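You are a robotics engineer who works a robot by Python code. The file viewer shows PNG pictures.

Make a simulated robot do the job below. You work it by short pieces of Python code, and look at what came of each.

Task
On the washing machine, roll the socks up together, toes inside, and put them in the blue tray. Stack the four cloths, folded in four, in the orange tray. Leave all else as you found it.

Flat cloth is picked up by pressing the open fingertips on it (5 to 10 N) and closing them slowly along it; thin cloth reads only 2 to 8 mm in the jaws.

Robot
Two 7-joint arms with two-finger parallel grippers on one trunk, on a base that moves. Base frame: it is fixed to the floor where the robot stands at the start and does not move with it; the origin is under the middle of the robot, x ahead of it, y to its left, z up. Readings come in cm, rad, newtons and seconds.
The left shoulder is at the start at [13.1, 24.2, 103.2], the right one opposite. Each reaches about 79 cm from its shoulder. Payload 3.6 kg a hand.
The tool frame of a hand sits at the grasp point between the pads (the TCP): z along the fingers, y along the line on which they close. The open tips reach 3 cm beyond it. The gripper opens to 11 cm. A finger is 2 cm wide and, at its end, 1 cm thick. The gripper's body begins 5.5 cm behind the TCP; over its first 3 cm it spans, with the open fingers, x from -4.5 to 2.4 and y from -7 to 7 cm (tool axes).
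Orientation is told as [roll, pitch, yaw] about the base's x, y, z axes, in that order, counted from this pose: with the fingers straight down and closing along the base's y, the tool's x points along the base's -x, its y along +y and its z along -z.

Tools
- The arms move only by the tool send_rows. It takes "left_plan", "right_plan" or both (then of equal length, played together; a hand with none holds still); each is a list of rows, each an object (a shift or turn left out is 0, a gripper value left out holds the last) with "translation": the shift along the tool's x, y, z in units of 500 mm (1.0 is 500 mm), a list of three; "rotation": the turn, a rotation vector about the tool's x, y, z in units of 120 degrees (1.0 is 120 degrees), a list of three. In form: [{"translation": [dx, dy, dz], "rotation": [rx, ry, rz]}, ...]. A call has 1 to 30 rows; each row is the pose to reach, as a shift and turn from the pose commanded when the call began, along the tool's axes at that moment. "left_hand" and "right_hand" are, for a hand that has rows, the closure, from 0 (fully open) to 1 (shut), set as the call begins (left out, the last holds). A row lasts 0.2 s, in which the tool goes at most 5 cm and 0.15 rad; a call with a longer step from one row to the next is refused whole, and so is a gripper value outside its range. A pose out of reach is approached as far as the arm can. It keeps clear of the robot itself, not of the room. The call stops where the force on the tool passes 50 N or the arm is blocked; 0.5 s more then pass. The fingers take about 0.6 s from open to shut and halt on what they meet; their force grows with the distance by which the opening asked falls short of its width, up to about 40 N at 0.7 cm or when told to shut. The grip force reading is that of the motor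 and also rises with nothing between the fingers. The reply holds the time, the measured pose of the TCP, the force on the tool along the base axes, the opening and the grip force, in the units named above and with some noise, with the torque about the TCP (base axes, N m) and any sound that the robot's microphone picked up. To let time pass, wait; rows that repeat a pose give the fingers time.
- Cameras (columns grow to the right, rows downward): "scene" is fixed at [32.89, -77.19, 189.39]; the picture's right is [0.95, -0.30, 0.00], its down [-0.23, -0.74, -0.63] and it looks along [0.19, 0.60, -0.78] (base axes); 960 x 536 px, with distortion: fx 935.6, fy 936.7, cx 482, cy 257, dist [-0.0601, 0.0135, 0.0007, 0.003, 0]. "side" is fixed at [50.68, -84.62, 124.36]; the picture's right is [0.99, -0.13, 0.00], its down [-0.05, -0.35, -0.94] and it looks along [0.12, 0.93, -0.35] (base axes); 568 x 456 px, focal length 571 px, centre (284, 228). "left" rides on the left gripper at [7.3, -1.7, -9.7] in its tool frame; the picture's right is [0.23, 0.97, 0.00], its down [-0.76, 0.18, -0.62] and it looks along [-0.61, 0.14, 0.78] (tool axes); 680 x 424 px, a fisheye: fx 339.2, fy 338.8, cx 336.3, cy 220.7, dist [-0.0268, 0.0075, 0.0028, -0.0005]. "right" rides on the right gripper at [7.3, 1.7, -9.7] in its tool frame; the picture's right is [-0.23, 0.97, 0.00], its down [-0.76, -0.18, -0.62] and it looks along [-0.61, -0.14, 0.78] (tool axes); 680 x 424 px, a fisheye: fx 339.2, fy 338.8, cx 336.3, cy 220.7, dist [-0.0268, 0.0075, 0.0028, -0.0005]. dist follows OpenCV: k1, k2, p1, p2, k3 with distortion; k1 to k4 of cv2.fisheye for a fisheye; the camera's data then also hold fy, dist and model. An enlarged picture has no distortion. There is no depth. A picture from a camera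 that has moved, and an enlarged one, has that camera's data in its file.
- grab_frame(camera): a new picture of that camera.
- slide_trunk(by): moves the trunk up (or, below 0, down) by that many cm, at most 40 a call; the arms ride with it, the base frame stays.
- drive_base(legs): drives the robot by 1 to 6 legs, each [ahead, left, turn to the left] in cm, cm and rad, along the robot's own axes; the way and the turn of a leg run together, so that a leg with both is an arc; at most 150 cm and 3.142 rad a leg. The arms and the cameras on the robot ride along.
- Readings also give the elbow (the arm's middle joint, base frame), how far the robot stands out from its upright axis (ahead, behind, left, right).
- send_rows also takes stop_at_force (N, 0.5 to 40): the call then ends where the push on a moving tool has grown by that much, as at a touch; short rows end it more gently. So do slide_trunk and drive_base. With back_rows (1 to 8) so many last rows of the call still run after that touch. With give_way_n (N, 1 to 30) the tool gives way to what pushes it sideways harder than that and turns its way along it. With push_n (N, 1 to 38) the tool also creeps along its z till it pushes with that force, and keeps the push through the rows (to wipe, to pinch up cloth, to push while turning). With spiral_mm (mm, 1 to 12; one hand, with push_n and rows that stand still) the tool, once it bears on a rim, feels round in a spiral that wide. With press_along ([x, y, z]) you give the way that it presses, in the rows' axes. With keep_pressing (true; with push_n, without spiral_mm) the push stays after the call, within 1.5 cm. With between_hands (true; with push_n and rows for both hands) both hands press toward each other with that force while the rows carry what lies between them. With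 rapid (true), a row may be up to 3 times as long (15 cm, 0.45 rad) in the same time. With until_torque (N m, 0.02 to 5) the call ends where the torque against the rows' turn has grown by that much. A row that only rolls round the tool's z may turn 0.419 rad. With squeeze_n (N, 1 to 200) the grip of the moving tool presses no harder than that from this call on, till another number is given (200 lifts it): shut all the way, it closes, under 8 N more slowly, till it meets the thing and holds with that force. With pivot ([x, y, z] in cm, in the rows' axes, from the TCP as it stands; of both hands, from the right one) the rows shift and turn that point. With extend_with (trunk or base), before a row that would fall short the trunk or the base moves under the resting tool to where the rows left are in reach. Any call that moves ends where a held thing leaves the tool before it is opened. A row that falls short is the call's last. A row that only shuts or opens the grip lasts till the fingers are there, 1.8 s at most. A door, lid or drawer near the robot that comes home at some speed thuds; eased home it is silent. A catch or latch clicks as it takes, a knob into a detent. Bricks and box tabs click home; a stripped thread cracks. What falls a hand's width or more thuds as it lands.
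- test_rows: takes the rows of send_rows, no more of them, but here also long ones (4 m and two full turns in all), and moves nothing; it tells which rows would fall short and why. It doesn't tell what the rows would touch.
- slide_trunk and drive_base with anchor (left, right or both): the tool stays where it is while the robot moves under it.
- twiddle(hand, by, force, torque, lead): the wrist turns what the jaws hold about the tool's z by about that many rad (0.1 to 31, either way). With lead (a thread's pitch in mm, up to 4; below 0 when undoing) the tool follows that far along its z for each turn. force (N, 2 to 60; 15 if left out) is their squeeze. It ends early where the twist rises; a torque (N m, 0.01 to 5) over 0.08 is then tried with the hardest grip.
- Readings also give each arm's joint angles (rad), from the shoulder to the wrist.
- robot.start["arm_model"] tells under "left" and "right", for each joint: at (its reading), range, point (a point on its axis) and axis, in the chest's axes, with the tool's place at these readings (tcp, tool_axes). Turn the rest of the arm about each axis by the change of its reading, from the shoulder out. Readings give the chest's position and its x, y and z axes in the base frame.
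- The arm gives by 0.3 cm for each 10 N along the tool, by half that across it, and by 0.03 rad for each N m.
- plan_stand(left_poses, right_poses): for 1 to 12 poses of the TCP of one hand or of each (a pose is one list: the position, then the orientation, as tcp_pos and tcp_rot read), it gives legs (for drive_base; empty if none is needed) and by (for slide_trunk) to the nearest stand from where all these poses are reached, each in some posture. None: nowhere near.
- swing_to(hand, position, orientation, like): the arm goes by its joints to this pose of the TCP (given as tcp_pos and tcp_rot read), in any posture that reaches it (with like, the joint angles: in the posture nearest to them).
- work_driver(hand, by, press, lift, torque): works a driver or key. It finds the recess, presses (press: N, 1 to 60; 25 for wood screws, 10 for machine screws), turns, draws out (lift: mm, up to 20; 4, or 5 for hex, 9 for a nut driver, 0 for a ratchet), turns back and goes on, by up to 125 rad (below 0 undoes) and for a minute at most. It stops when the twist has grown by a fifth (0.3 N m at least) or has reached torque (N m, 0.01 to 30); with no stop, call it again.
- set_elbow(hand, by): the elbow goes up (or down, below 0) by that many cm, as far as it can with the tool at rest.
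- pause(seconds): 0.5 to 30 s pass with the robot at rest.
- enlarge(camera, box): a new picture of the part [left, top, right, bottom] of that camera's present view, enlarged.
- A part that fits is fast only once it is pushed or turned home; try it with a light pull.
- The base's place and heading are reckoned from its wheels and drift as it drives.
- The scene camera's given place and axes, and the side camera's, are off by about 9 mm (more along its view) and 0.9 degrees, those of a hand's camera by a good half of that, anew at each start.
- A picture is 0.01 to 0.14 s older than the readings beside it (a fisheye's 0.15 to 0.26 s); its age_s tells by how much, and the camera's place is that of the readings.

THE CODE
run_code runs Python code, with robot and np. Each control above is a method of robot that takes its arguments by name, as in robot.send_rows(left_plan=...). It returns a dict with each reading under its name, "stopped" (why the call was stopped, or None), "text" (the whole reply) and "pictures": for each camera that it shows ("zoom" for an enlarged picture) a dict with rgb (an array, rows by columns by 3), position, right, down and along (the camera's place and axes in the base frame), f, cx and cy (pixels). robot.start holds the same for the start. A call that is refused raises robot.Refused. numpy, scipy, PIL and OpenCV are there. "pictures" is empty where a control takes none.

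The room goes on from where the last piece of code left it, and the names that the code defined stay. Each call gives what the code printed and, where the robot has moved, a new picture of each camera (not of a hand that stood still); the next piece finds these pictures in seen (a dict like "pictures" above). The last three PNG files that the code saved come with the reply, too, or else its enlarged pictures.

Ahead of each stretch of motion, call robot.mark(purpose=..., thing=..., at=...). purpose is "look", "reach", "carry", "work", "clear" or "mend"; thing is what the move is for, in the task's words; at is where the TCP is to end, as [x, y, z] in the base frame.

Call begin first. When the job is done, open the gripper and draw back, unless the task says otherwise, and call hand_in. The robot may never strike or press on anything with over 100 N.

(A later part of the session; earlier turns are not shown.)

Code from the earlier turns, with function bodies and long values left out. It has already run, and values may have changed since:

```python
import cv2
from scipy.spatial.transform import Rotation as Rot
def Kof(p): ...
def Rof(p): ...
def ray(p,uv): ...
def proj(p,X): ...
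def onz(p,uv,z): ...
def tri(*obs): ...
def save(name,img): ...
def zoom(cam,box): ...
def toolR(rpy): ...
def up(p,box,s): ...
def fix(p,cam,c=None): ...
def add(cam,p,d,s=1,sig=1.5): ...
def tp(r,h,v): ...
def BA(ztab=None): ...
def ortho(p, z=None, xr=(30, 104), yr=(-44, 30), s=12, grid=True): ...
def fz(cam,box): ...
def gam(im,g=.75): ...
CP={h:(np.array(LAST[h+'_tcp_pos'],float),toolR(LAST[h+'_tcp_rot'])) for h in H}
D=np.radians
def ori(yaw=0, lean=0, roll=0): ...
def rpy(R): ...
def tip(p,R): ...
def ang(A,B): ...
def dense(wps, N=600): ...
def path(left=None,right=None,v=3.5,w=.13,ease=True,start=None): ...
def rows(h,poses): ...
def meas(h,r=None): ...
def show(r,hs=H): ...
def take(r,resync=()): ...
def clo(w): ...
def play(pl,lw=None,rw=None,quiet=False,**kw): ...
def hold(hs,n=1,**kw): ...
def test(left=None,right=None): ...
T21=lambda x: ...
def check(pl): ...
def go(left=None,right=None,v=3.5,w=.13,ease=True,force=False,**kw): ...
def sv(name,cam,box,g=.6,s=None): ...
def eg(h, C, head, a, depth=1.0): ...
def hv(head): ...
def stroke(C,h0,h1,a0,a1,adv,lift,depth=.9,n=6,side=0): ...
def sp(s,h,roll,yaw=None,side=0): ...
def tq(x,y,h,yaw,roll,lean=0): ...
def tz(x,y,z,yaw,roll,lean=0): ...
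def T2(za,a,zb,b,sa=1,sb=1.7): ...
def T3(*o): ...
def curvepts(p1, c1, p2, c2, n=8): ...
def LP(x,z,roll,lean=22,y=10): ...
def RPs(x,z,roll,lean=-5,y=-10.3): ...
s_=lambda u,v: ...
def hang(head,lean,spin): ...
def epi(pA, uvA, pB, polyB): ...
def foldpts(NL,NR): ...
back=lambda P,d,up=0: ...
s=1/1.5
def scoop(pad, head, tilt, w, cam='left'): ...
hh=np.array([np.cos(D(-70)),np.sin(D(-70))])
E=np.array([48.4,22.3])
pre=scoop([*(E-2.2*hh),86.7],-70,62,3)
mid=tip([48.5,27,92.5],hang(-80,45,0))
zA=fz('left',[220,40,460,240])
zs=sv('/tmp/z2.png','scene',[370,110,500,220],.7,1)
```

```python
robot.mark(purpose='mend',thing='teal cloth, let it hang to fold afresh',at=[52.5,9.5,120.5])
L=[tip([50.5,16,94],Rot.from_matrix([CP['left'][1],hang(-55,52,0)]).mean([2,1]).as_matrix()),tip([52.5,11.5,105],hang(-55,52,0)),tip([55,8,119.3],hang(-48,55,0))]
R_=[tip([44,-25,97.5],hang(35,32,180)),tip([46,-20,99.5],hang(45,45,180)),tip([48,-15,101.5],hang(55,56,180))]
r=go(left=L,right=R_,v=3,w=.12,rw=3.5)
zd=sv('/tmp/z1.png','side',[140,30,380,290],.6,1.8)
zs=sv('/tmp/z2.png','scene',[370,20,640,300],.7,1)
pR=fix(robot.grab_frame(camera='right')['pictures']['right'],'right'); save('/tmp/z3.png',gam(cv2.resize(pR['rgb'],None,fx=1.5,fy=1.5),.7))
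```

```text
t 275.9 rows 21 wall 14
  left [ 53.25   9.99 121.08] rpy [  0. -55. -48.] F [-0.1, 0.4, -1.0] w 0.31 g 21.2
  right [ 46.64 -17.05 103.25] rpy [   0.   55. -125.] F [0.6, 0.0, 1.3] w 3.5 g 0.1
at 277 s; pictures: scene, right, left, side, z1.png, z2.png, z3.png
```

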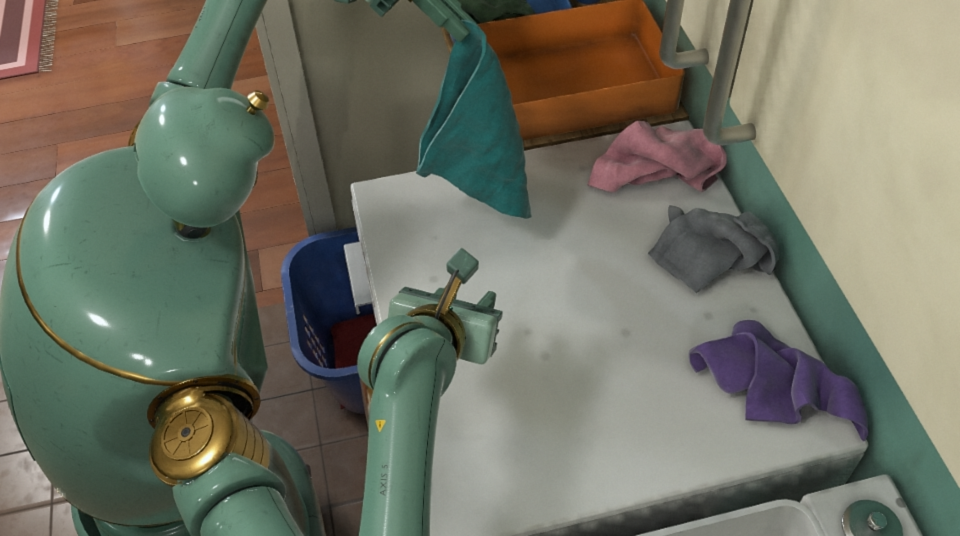

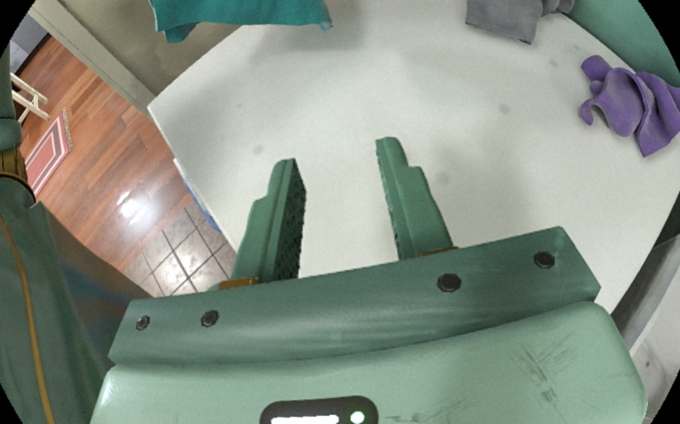

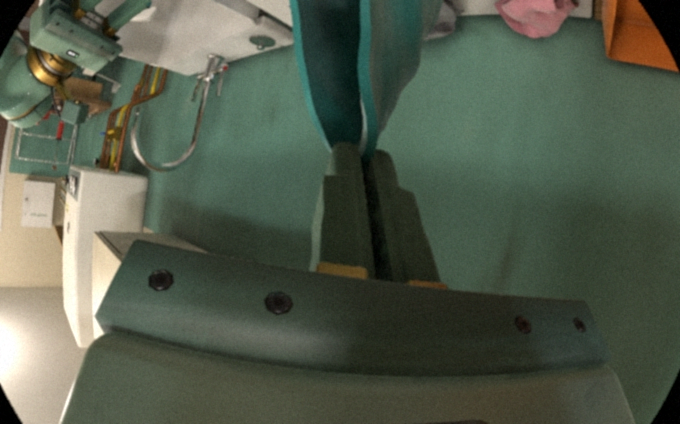

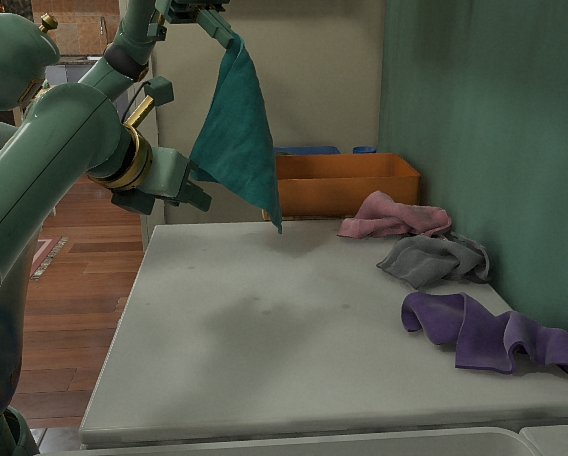

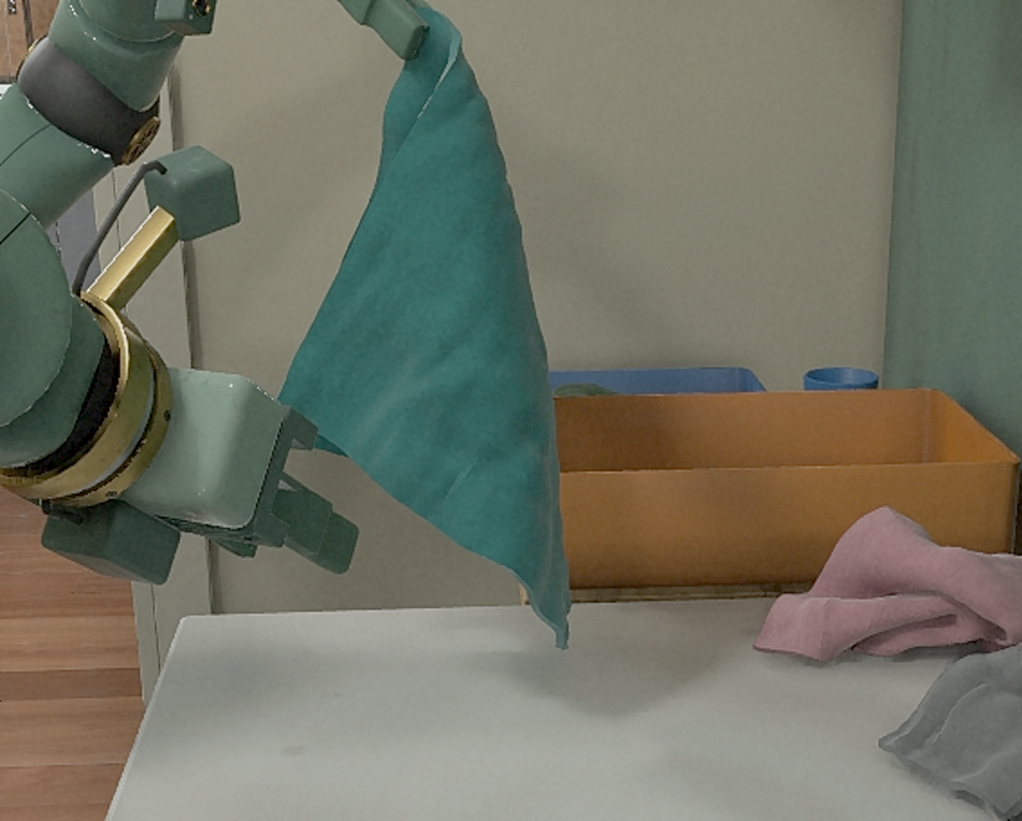

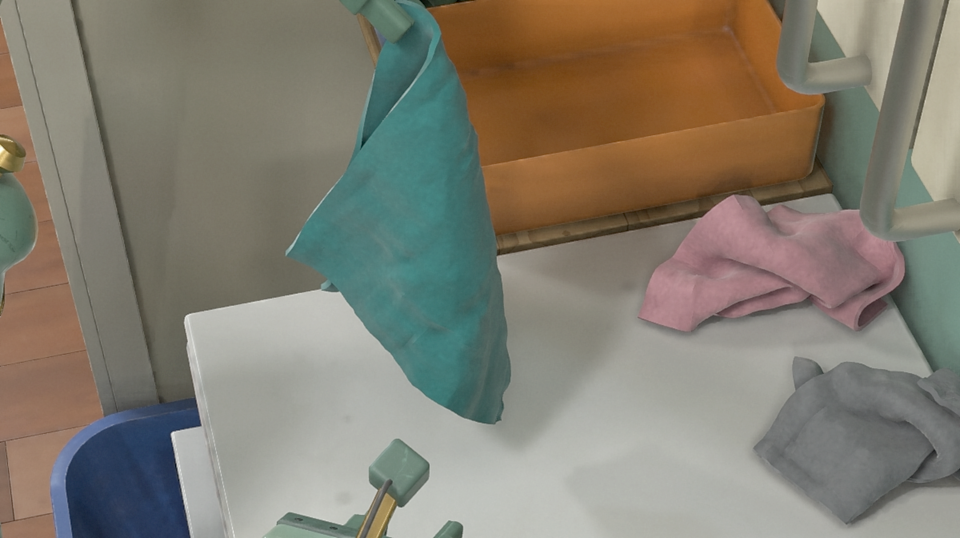

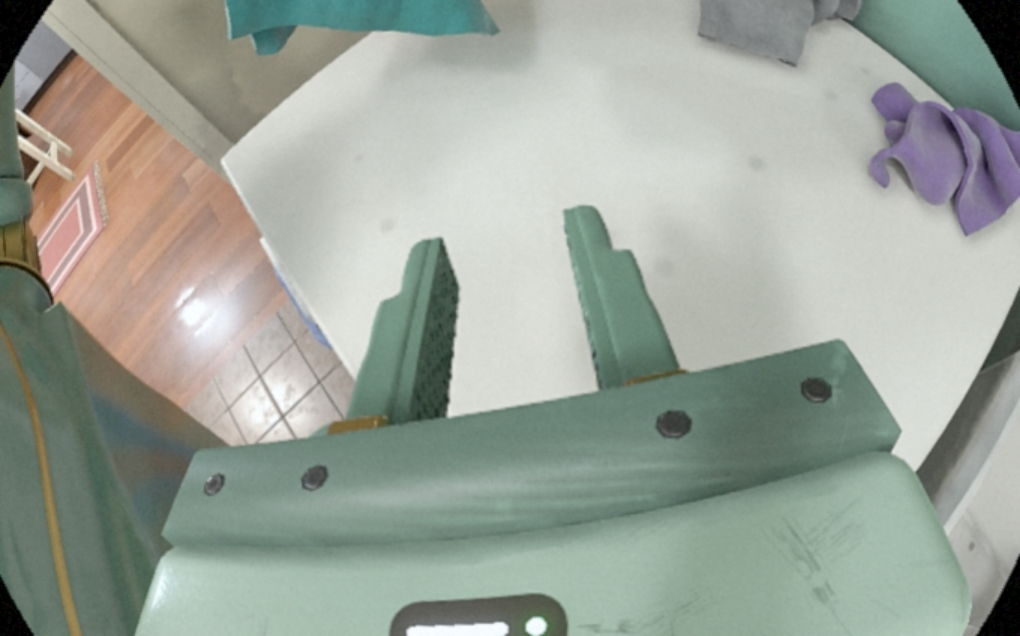

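```python
s=1/1.5
k1=tri((zs,(287,253)),(pR,np.array((229,40))*s)); k2=tri((zs,(321,289)),(pR,np.array((257,54))*s)); kb=tri((zs,(498,422)),(zd,np.array((562,648))/1.8),(pR,np.array((497,33))*s))
print(k1,k2,kb)
print(curvepts(zs,[(287,253),(345,180),(395,100),(438,35)],zd,np.array([(272,415),(340,265),(405,140),(455,40)])/1.8,6).round(1))
print(curvepts(zs,[(325,270),(370,335),(415,385)],zd,np.array([(300,432),(350,458),(420,515),(475,552)])/1.8,4).round(1))
Hd=np.array([55,8,119.3])
for P,hd in [((61,2,119.3),-15),((60,0,119.3),-10),((62,4,119.3),-5)]:
    c=np.array(P)+Rot.from_euler('z',D(hd+48)).apply(k1[0]-Hd); print(P,hd,c.round(1))
    RR=hang(hd+53,58,180)
    print(check(path(left=[tip(P,hang(hd,57,0))]*2,right=[tip(c-5*RR[:,2],RR),tip(c+2*RR[:,2],RR)])))
```

```text
(array([46.55, 12.02, 99.33]), array([0.54, 0.54])) (array([47.57,  8.1 , 99.06]), array([0.1, 0.1])) (array([59.58,  0.96, 90.77]), array([2.06, 1.24, 2.41]))
[[ 45.9  11.2 100.    0. ]
 [ 48.2   9.6 104.8   0. ]
 [ 50.4   8.4 109.1   0. ]
 [ 52.4   8.1 112.6   0. ]
 [ 54.3   7.8 116.    0. ]
 [ 56.1   7.3 119.3   0.1]]
[[ 48.3  10.2  98.6   0. ]
 [ 48.9   4.9  99.7   0. ]
 [ 49.8   0.2 100.5   0. ]
 [ 51.   -3.5 100.6   0. ]]
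(61, 2, 119.3) -15 [51.7  0.8 99.3]
None
(60, 0, 119.3) -10 [50.9 -2.  99.3]
None
(62, 4, 119.3) -5 [53.1  1.2 99.3]
None
at 281 s; pictures: scene, side
```

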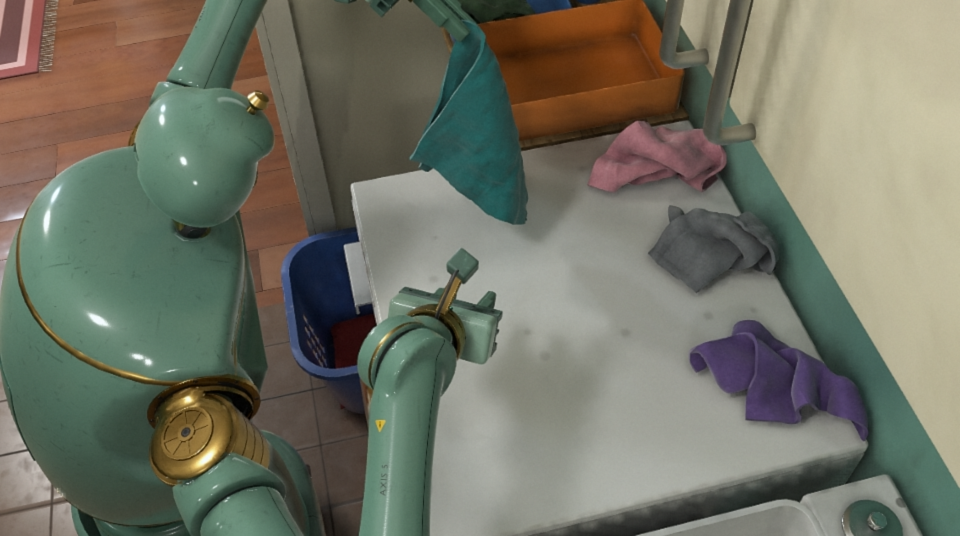

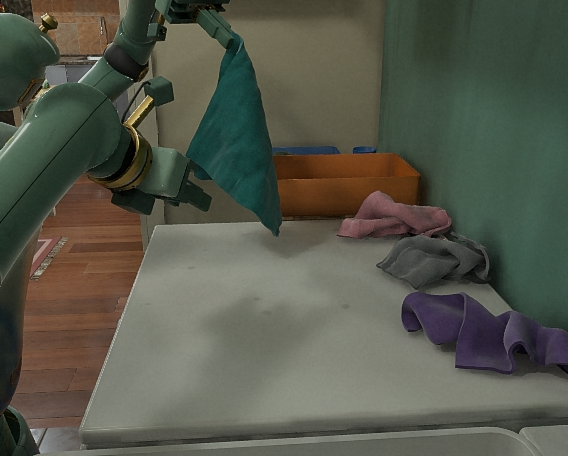

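```python
robot.mark(purpose='reach',thing='teal cloth, second corner',at=[47,-10.5,103])
r=go(left=[tip([62,2,119.3],hang(6,58,0))],right=[tip([49.3,-9,101.3],hang(42,58,180))],v=2,w=.08)
```

```text
t 284.6 rows 13 wall 9
  left [ 59.34   1.89 120.91] rpy [  0. -58.   6.] F [-0.2, 0.8, -0.3] w 0.28 g 21.9
  right [ 47.55 -10.72 102.9 ] rpy [  -0.   58. -138.] F [0.7, -0.2, 0.9] w 3.5 g 0.0
at 285 s; pictures: scene, right, left, side
```

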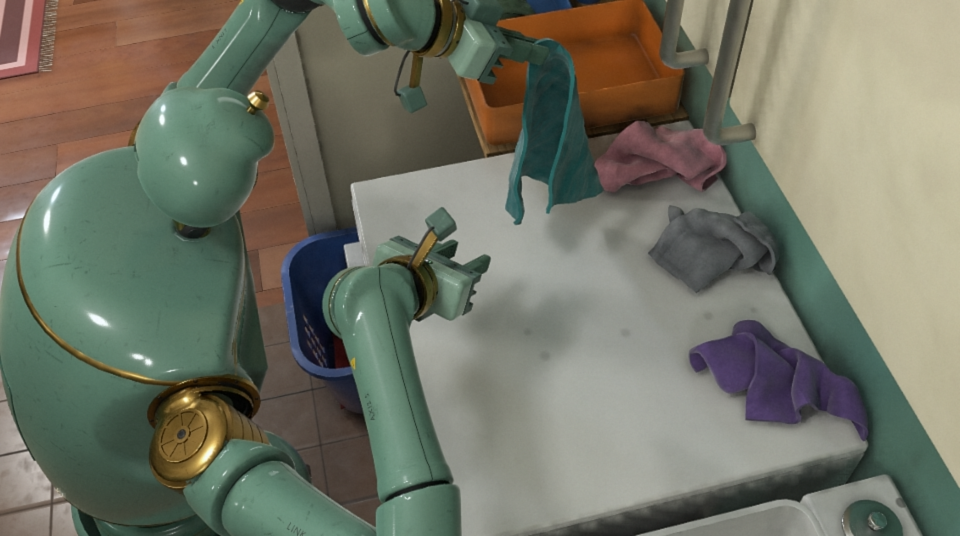

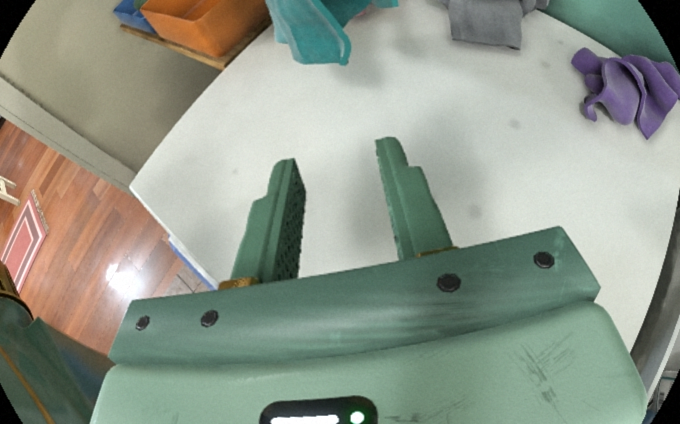

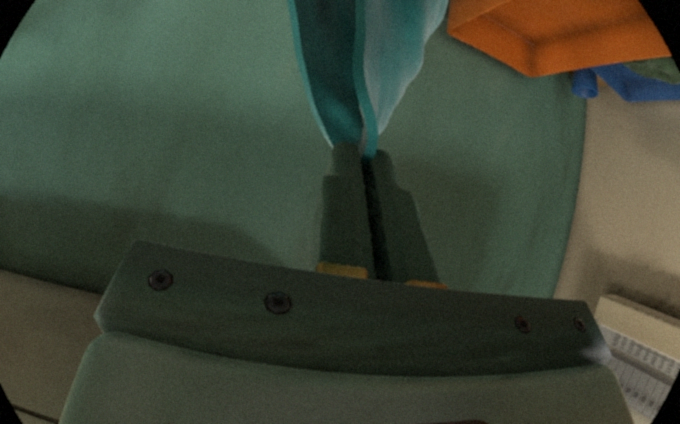

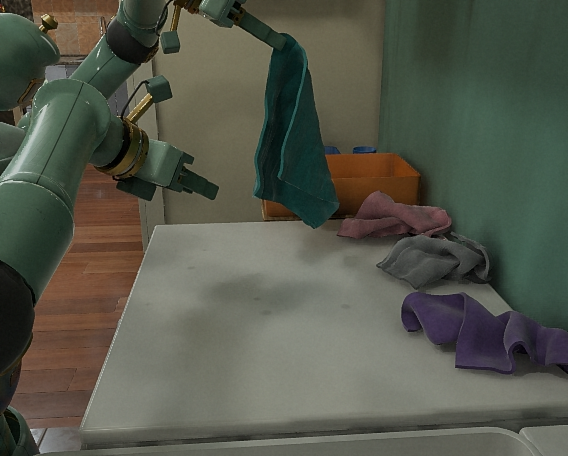

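```python
zd=sv('/tmp/z1.png','side',[190,110,340,230],.6,1.8)
zs=sv('/tmp/z2.png','scene',[420,120,600,260],.7,1)
zR=fz('right',[220,0,460,220]); save('/tmp/z3.png',gam(cv2.resize(zR['rgb'],None,fx=1.5,fy=1.5),.7))
```

```text
at 289 s; pictures: z1.png, z2.png, z3.png
```

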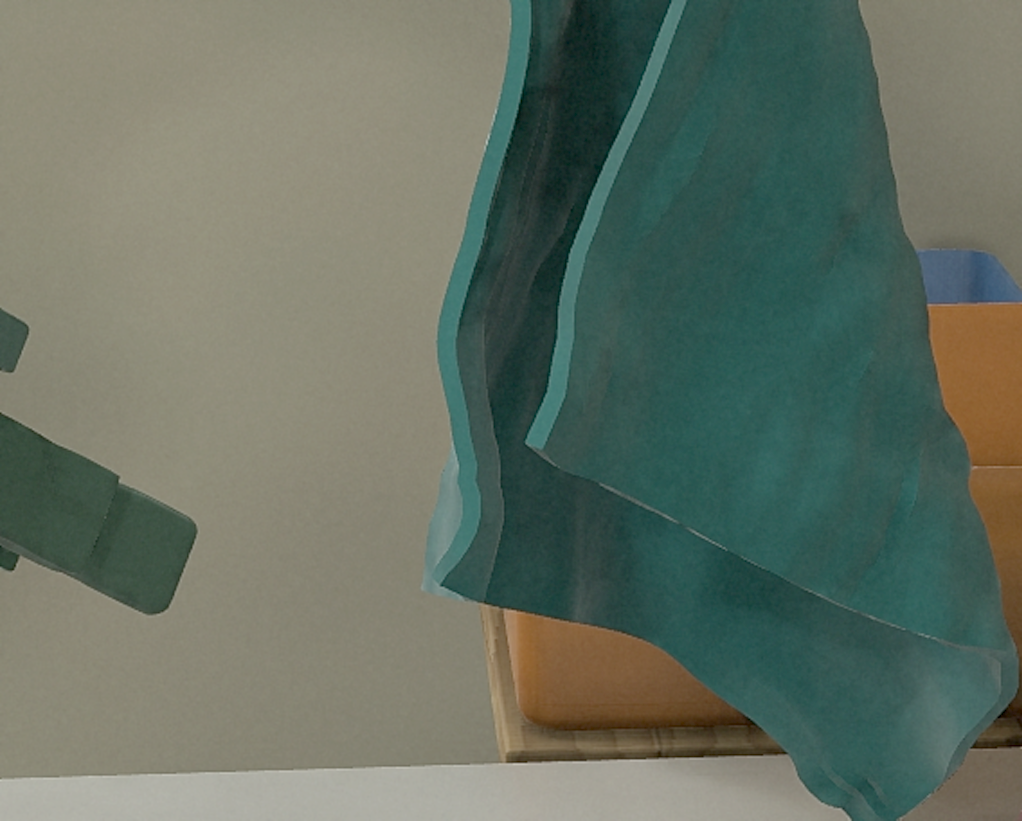

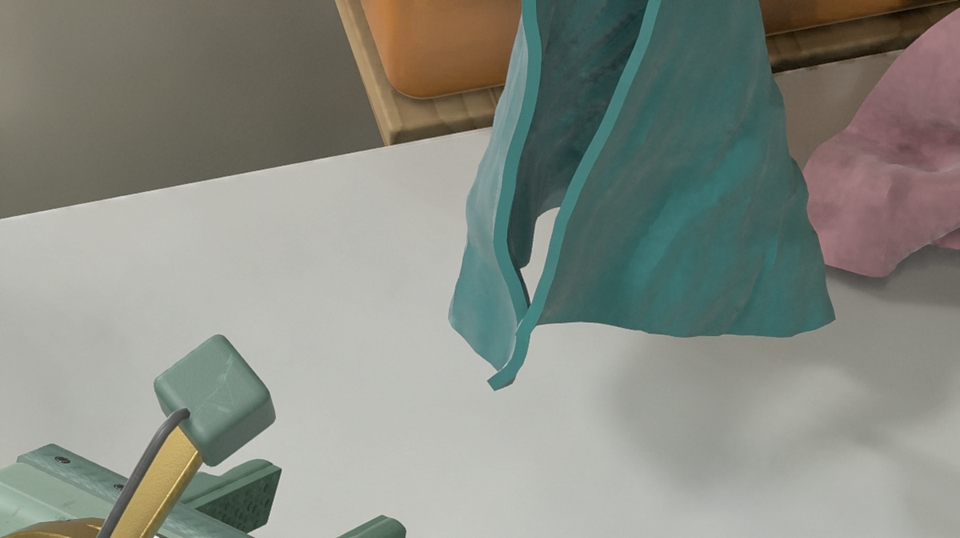

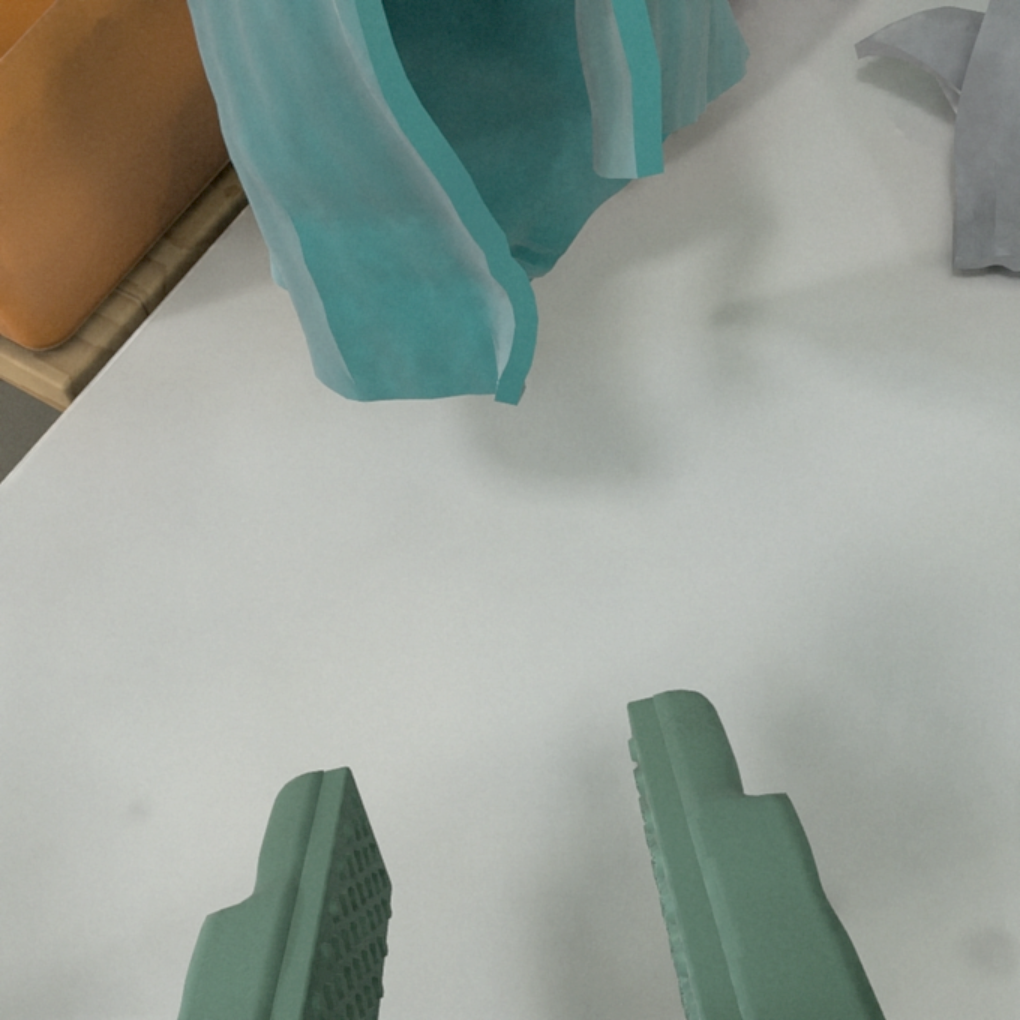

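```python
zd=sv('/tmp/z1.png','side',[190,110,340,230],.6,1.8)
zs=sv('/tmp/z2.png','scene',[420,120,600,260],.7,1)
zR=fz('right',[220,0,460,220]); save('/tmp/z3.png',gam(cv2.resize(zR['rgb'],None,fx=1.5,fy=1.5),.7))
def tealtip(z):
    a=z['rgb'].astype(int); m=(a[...,1]>a[...,0]+25)&(a[...,2]>a[...,0]+22)&(a[...,2]>a[...,1]-12); m[400:]=0
    ys,xs=np.nonzero(m); k=ys>ys.max()-4; return xs[k].mean().round(),ys.max()
for i in range(5):
    z=robot.enlarge(camera='right',box=[220,0,460,220]); print(z.get('time'),tealtip(z['pictures']['zoom']))
```

```text
None (np.float64(334.0), np.int64(272))
None (np.float64(335.0), np.int64(272))
None (np.float64(334.0), np.int64(271))
None (np.float64(334.0), np.int64(272))
None (np.float64(334.0), np.int64(272))
at 290 s; pictures: z1.png, z2.png, z3.png
```

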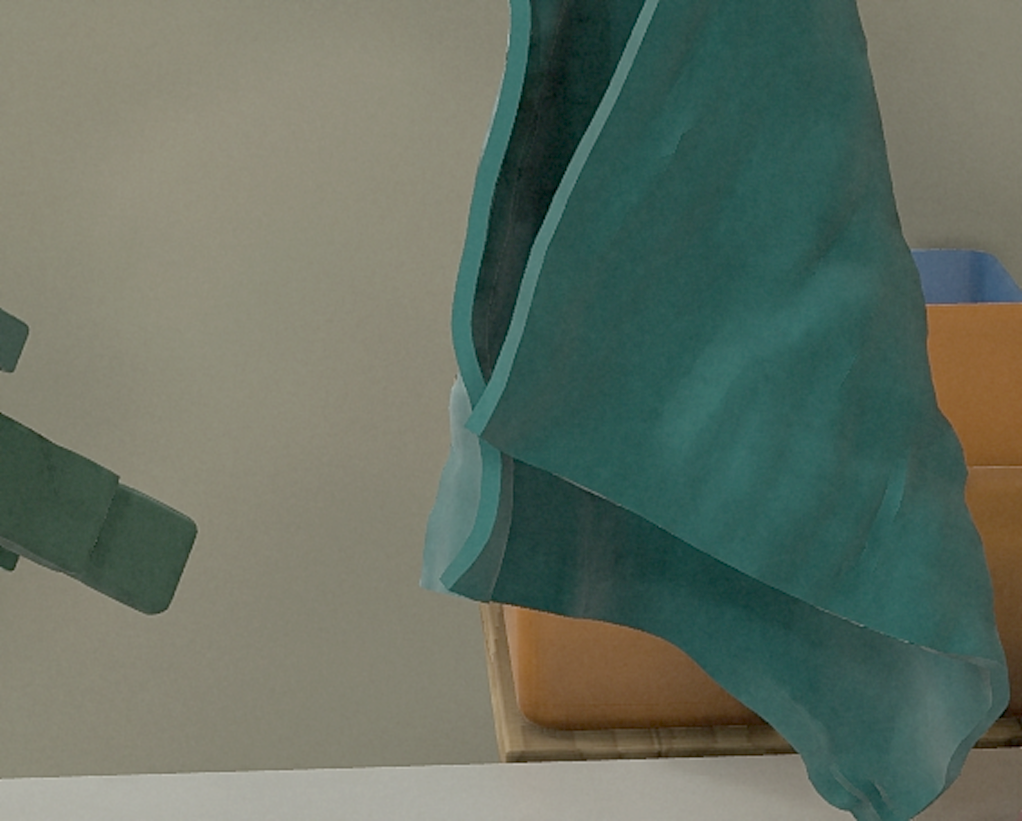

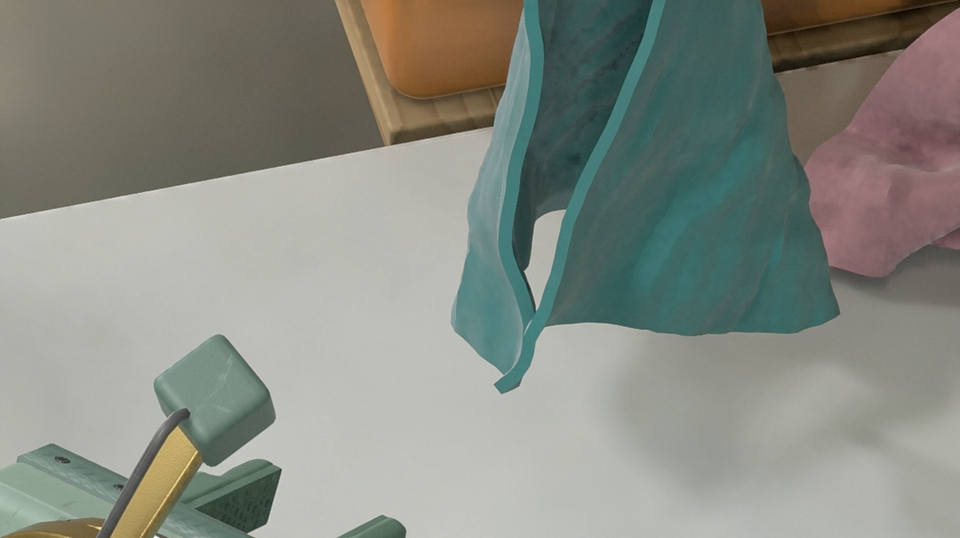

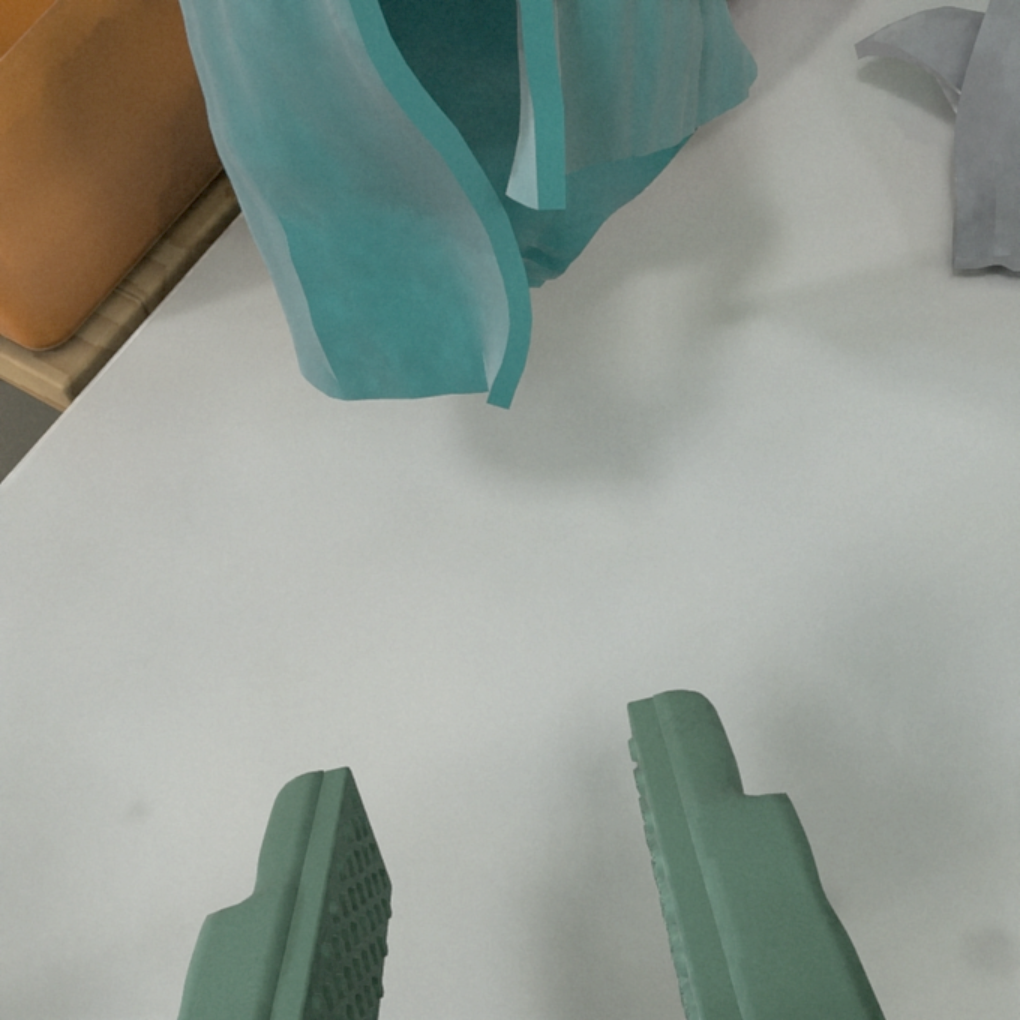

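```python
s=1/1.5; q=1/1.8
A=lambda *u:np.array(u,float)
print('upper',tri((zd,A(473,431)*q),(zR,A(552,209)*s)), proj(zs,tri((zd,A(473,431)*q),(zR,A(552,209)*s))[0]))
print('lower',tri((zd,A(443,582)*q),(zR,A(498,406)*s)), proj(zs,tri((zd,A(443,582)*q),(zR,A(498,406)*s))[0]))
print('upper flap, upper edge');print(curvepts(zd,A((473,431),(510,350),(540,250),(600,125),(650,5))*q,zs,[(528,345),(548,305),(565,235),(600,160),(635,85),(657,5)],6).round(1))
print('upper flap, lower edge');print(curvepts(zd,A((490,443),(600,495),(720,565),(900,640))*q,zs,[(535,327),(600,325),(690,335),(790,333),(838,315)],6).round(1))
print('lower flap, upper edge');print(curvepts(zd,A((443,582),(478,535),(490,470),(480,420))*q,zR,A((498,406),(518,330),(510,250),(470,180),(420,120),(370,30))*s,5).round(1))
print('lower flap, bend',tri((zd,A(425,588)*q),(zR,A(335,397)*s),(zs,(453,328))))
```

```text
upper (array([ 57.45,  -4.57, 101.96]), array([0.21, 0.21])) [[532.82 336.  ]]
lower (array([56.88, -3.06, 98.1 ]), array([0.23, 0.23])) [[500.83 384.  ]]
upper flap, upper edge
[[ 57.3  -4.7 101.8   0. ]
 [ 58.2  -4.1 103.5   0. ]
 [ 58.9  -3.5 105.2   0. ]
 [ 59.8  -3.1 106.9   0. ]
 [ 60.6  -2.7 108.6   0. ]
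 [ 61.5  -2.3 110.4   0. ]]
upper flap, lower edge
[[ 57.8  -3.6 101.3   0.1]
 [ 59.6  -3.1 100.1   0. ]
 [ 61.4  -2.7  98.9   0. ]
 [ 63.3  -2.4  97.7   0. ]
 [ 65.2  -2.1  96.7   0. ]
 [ 67.3  -1.7  95.6   0. ]]
lower flap, upper edge
[[ 56.9  -3.1  98.1   0.5]
 [ 57.3  -3.1  98.8   0. ]
 [ 57.6  -3.4  99.7   0. ]
 [ 57.7  -3.4 100.7   0. ]
 [ 57.6  -3.3 101.7   0. ]]
lower flap, bend (array([56.66,  1.23, 96.59]), array([0.16, 0.36, 0.21]))
at 290 s; pictures: none, as the robot has not moved
```

```python
robot.mark(purpose='reach',thing='teal cloth, second corner',at=[57.4,-5.7,103.2])
c=np.array([57.4,-4.6,101.9]); d=np.array([.82,.57,0]); n=np.array([-.57,.82,0]); RR=hang(40,58,180)
r=go(right=[tip(c-2.5*d-.8*n+[0,0,.4],RR),tip(c+1.9*d-.7*n+[0,0,-.3],RR)],v=2.2,rw=2.4)
zd=sv('/tmp/z1.png','side',[210,110,340,214],.6,1.8)
zs=sv('/tmp/z2.png','scene',[450,140,600,260],.7,1)
zR=fz('right',[250,40,430,220]); save('/tmp/z3.png',gam(cv2.resize(zR['rgb'],None,fx=1.5,fy=1.5),.7))
```

```text
t 292.0 rows 7 wall 5
  right [ 57.51  -5.71 103.11] rpy [   0.   58. -140.] F [0.6, -0.3, 1.1] w 2.39 g 0.0
at 293 s; pictures: scene, right, side, z1.png, z2.png, z3.png
```

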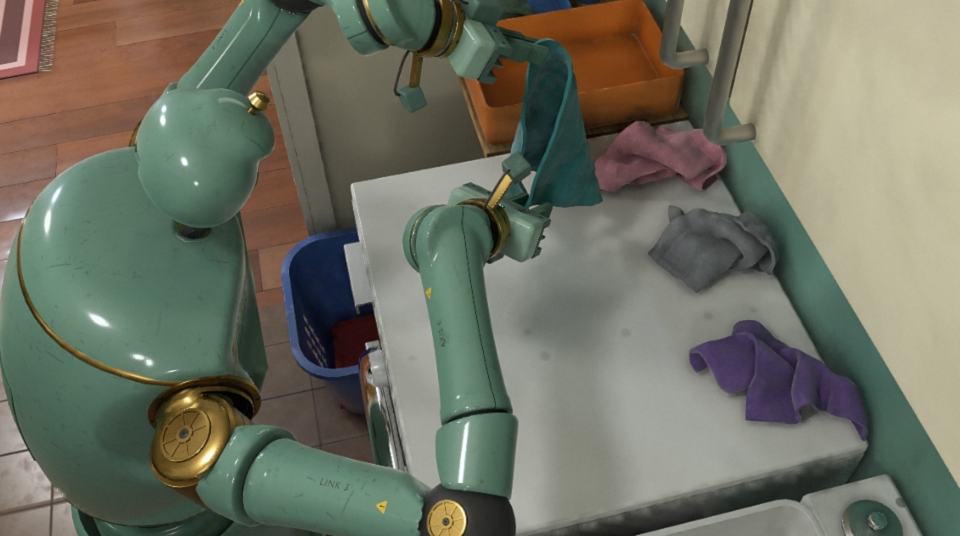

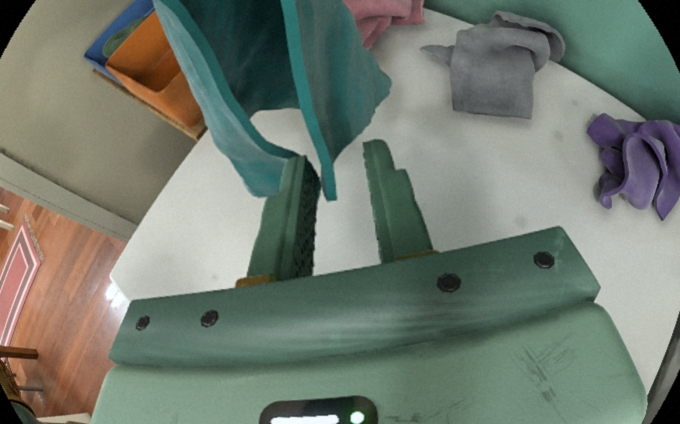

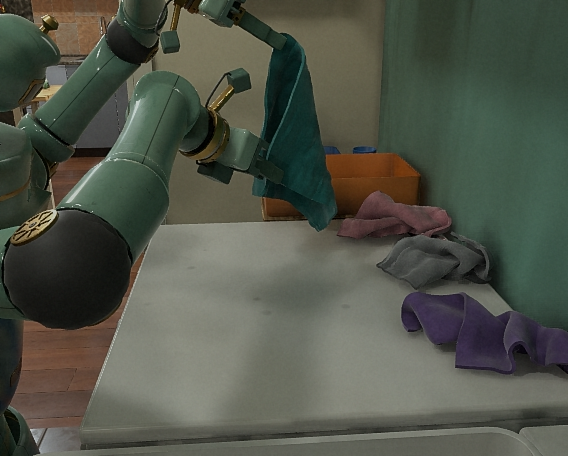

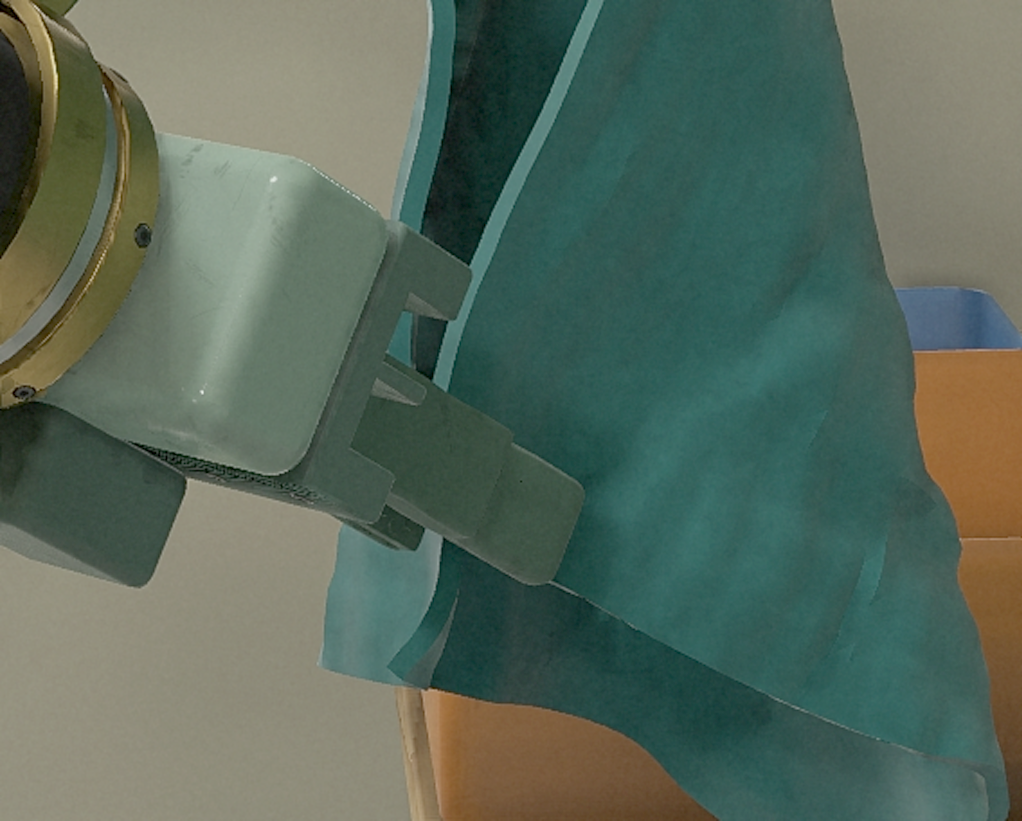

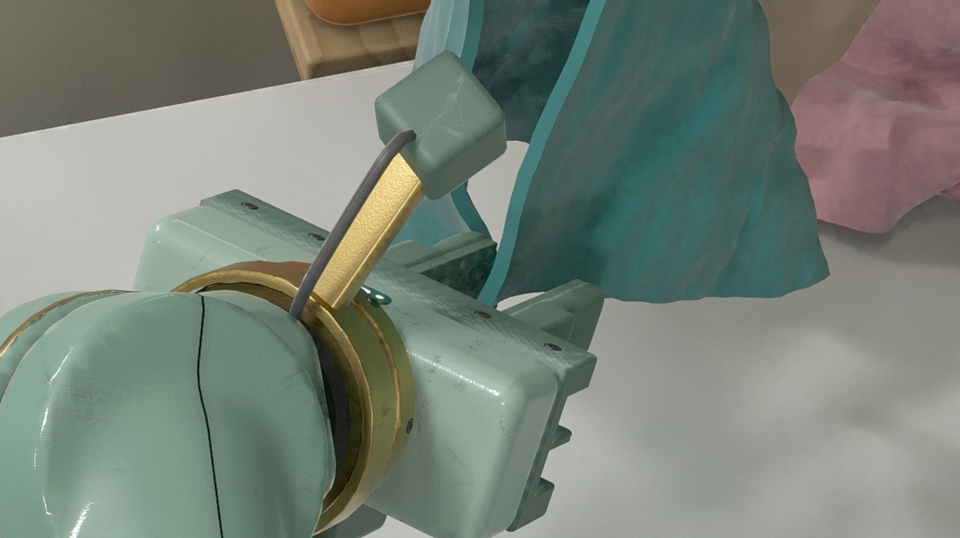

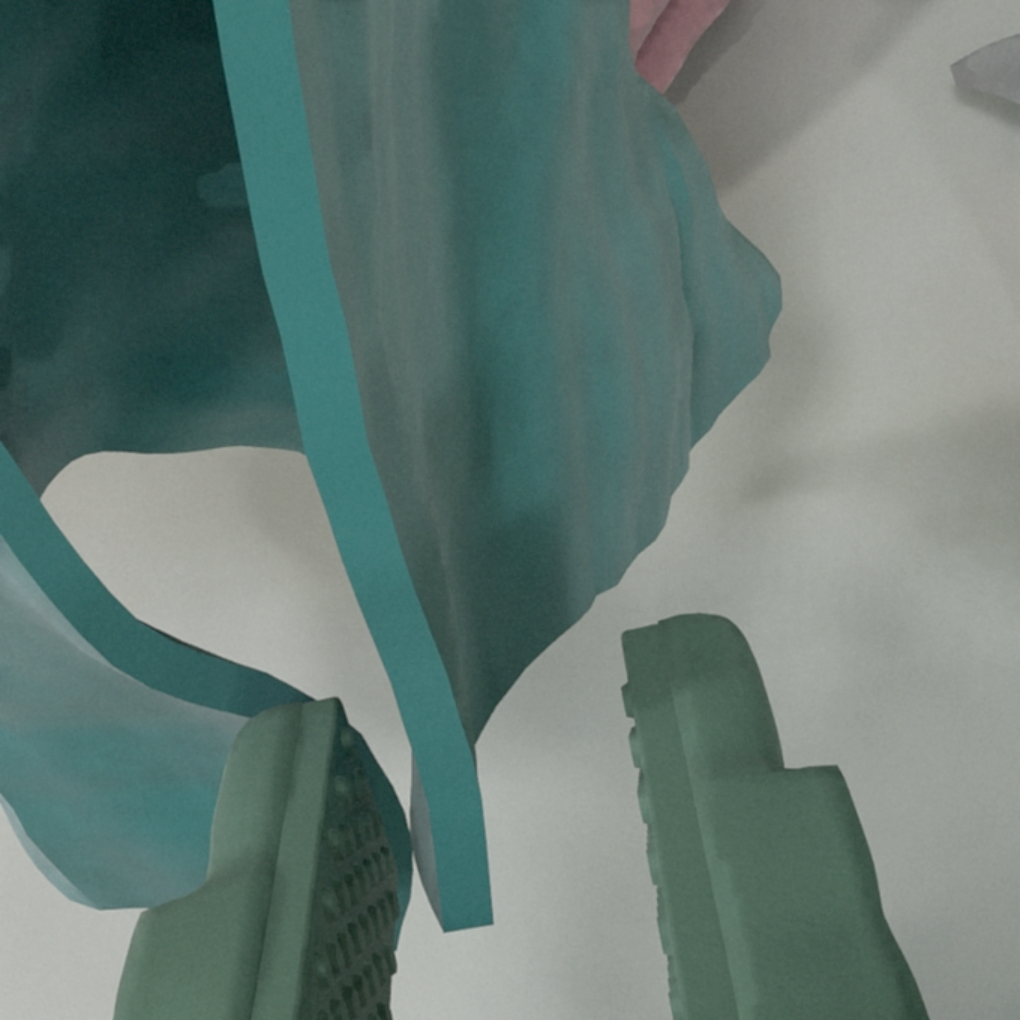

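```python
r=play({'right':[tip(c+1.8*d-.45*n+[0,0,-.15],RR)]*3},rw=0,squeeze_n=25)
zR=fz('right',[250,40,430,220]); save('/tmp/z3.png',gam(cv2.resize(zR['rgb'],None,fx=1.2,fy=1.2),.7))
def LH(p,head,tilt): return tip(p,ori(head-90,0,tilt))   # left hand, camera on the outer side
Ls=LH([50,18.8,112],-65,50); Rs=tip([50,-1.8,112],ori(-90,5,52))
def slerp(A,B,t): return (Rot.from_matrix(A)*Rot.from_rotvec(t*(Rot.from_matrix(A).inv()*Rot.from_matrix(B)).as_rotvec())).as_matrix()
L=[tip([56,11.5,117.5],slerp(CP['left'][1],Ls[1],.5)),Ls]; R_=[tip([55,-3.5,106.5],slerp(CP['right'][1],Rs[1],.5)),Rs]
print(check(path(left=L,right=R_)))
```

```text
t 293.8 rows 3 wall 2
  right [ 57.32  -5.66 103.32] rpy [  -0.   58. -140.] F [0.7, 0.1, 0.9] w 0.31 g 29.0
None
at 294 s; pictures: scene, right, side, z3.png
```

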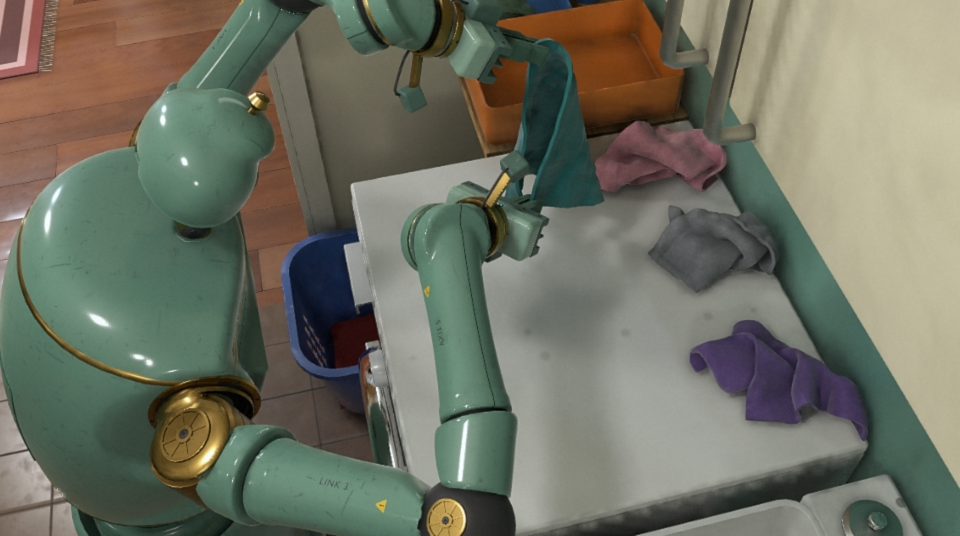

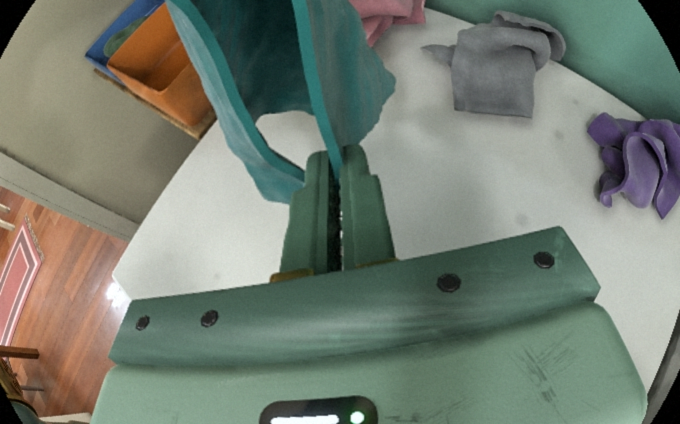

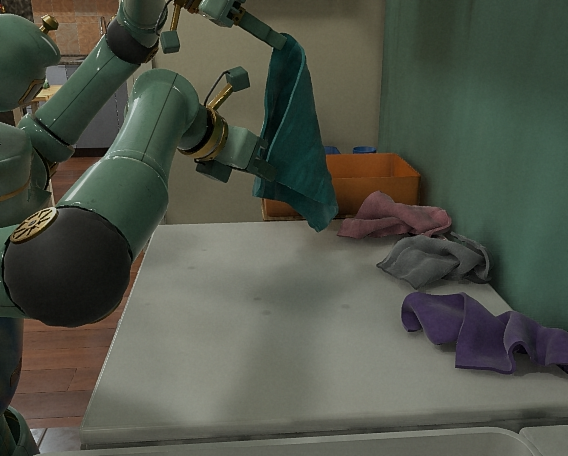

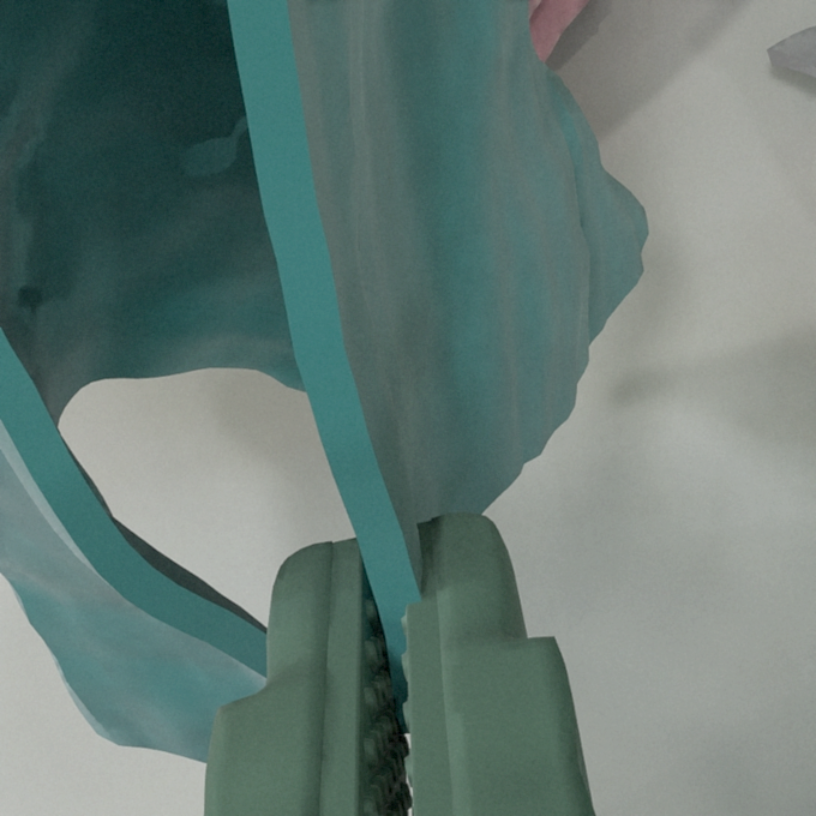

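```python
robot.mark(purpose='work',thing='teal cloth, spread it',at=[48,20.5,114])
Ls=LH([49,18.6,112.3],-65,50); Rs=tip([49,-2.1,112],ori(-90,3,48))
L=[tip([55.5,11.5,117.5],slerp(CP['left'][1],Ls[1],.5)),Ls]; R_=[tip([54.5,-3.5,106.5],slerp(CP['right'][1],Rs[1],.5)),Rs]
r=go(left=L,right=R_,v=2.3,w=.1)
zd=sv('/tmp/z1.png','side',[120,30,390,300],.6,1.6)
zs=sv('/tmp/z2.png','scene',[330,0,650,300],.7,1)
```

```text
t 299.8 rows 26 wall 20
  left [ 47.95  20.84 114.22] rpy [  50.   -0. -155.] F [-0.3, 0.2, -0.3] w 0.28 g 21.9
  right [ 46.93  -1.9  113.96] rpy [ 48.  -3. -90.] F [1.3, -0.5, -1.1] w 0.28 g 23.2
at 301 s; pictures: scene, right, left, side, z1.png, z2.png
```

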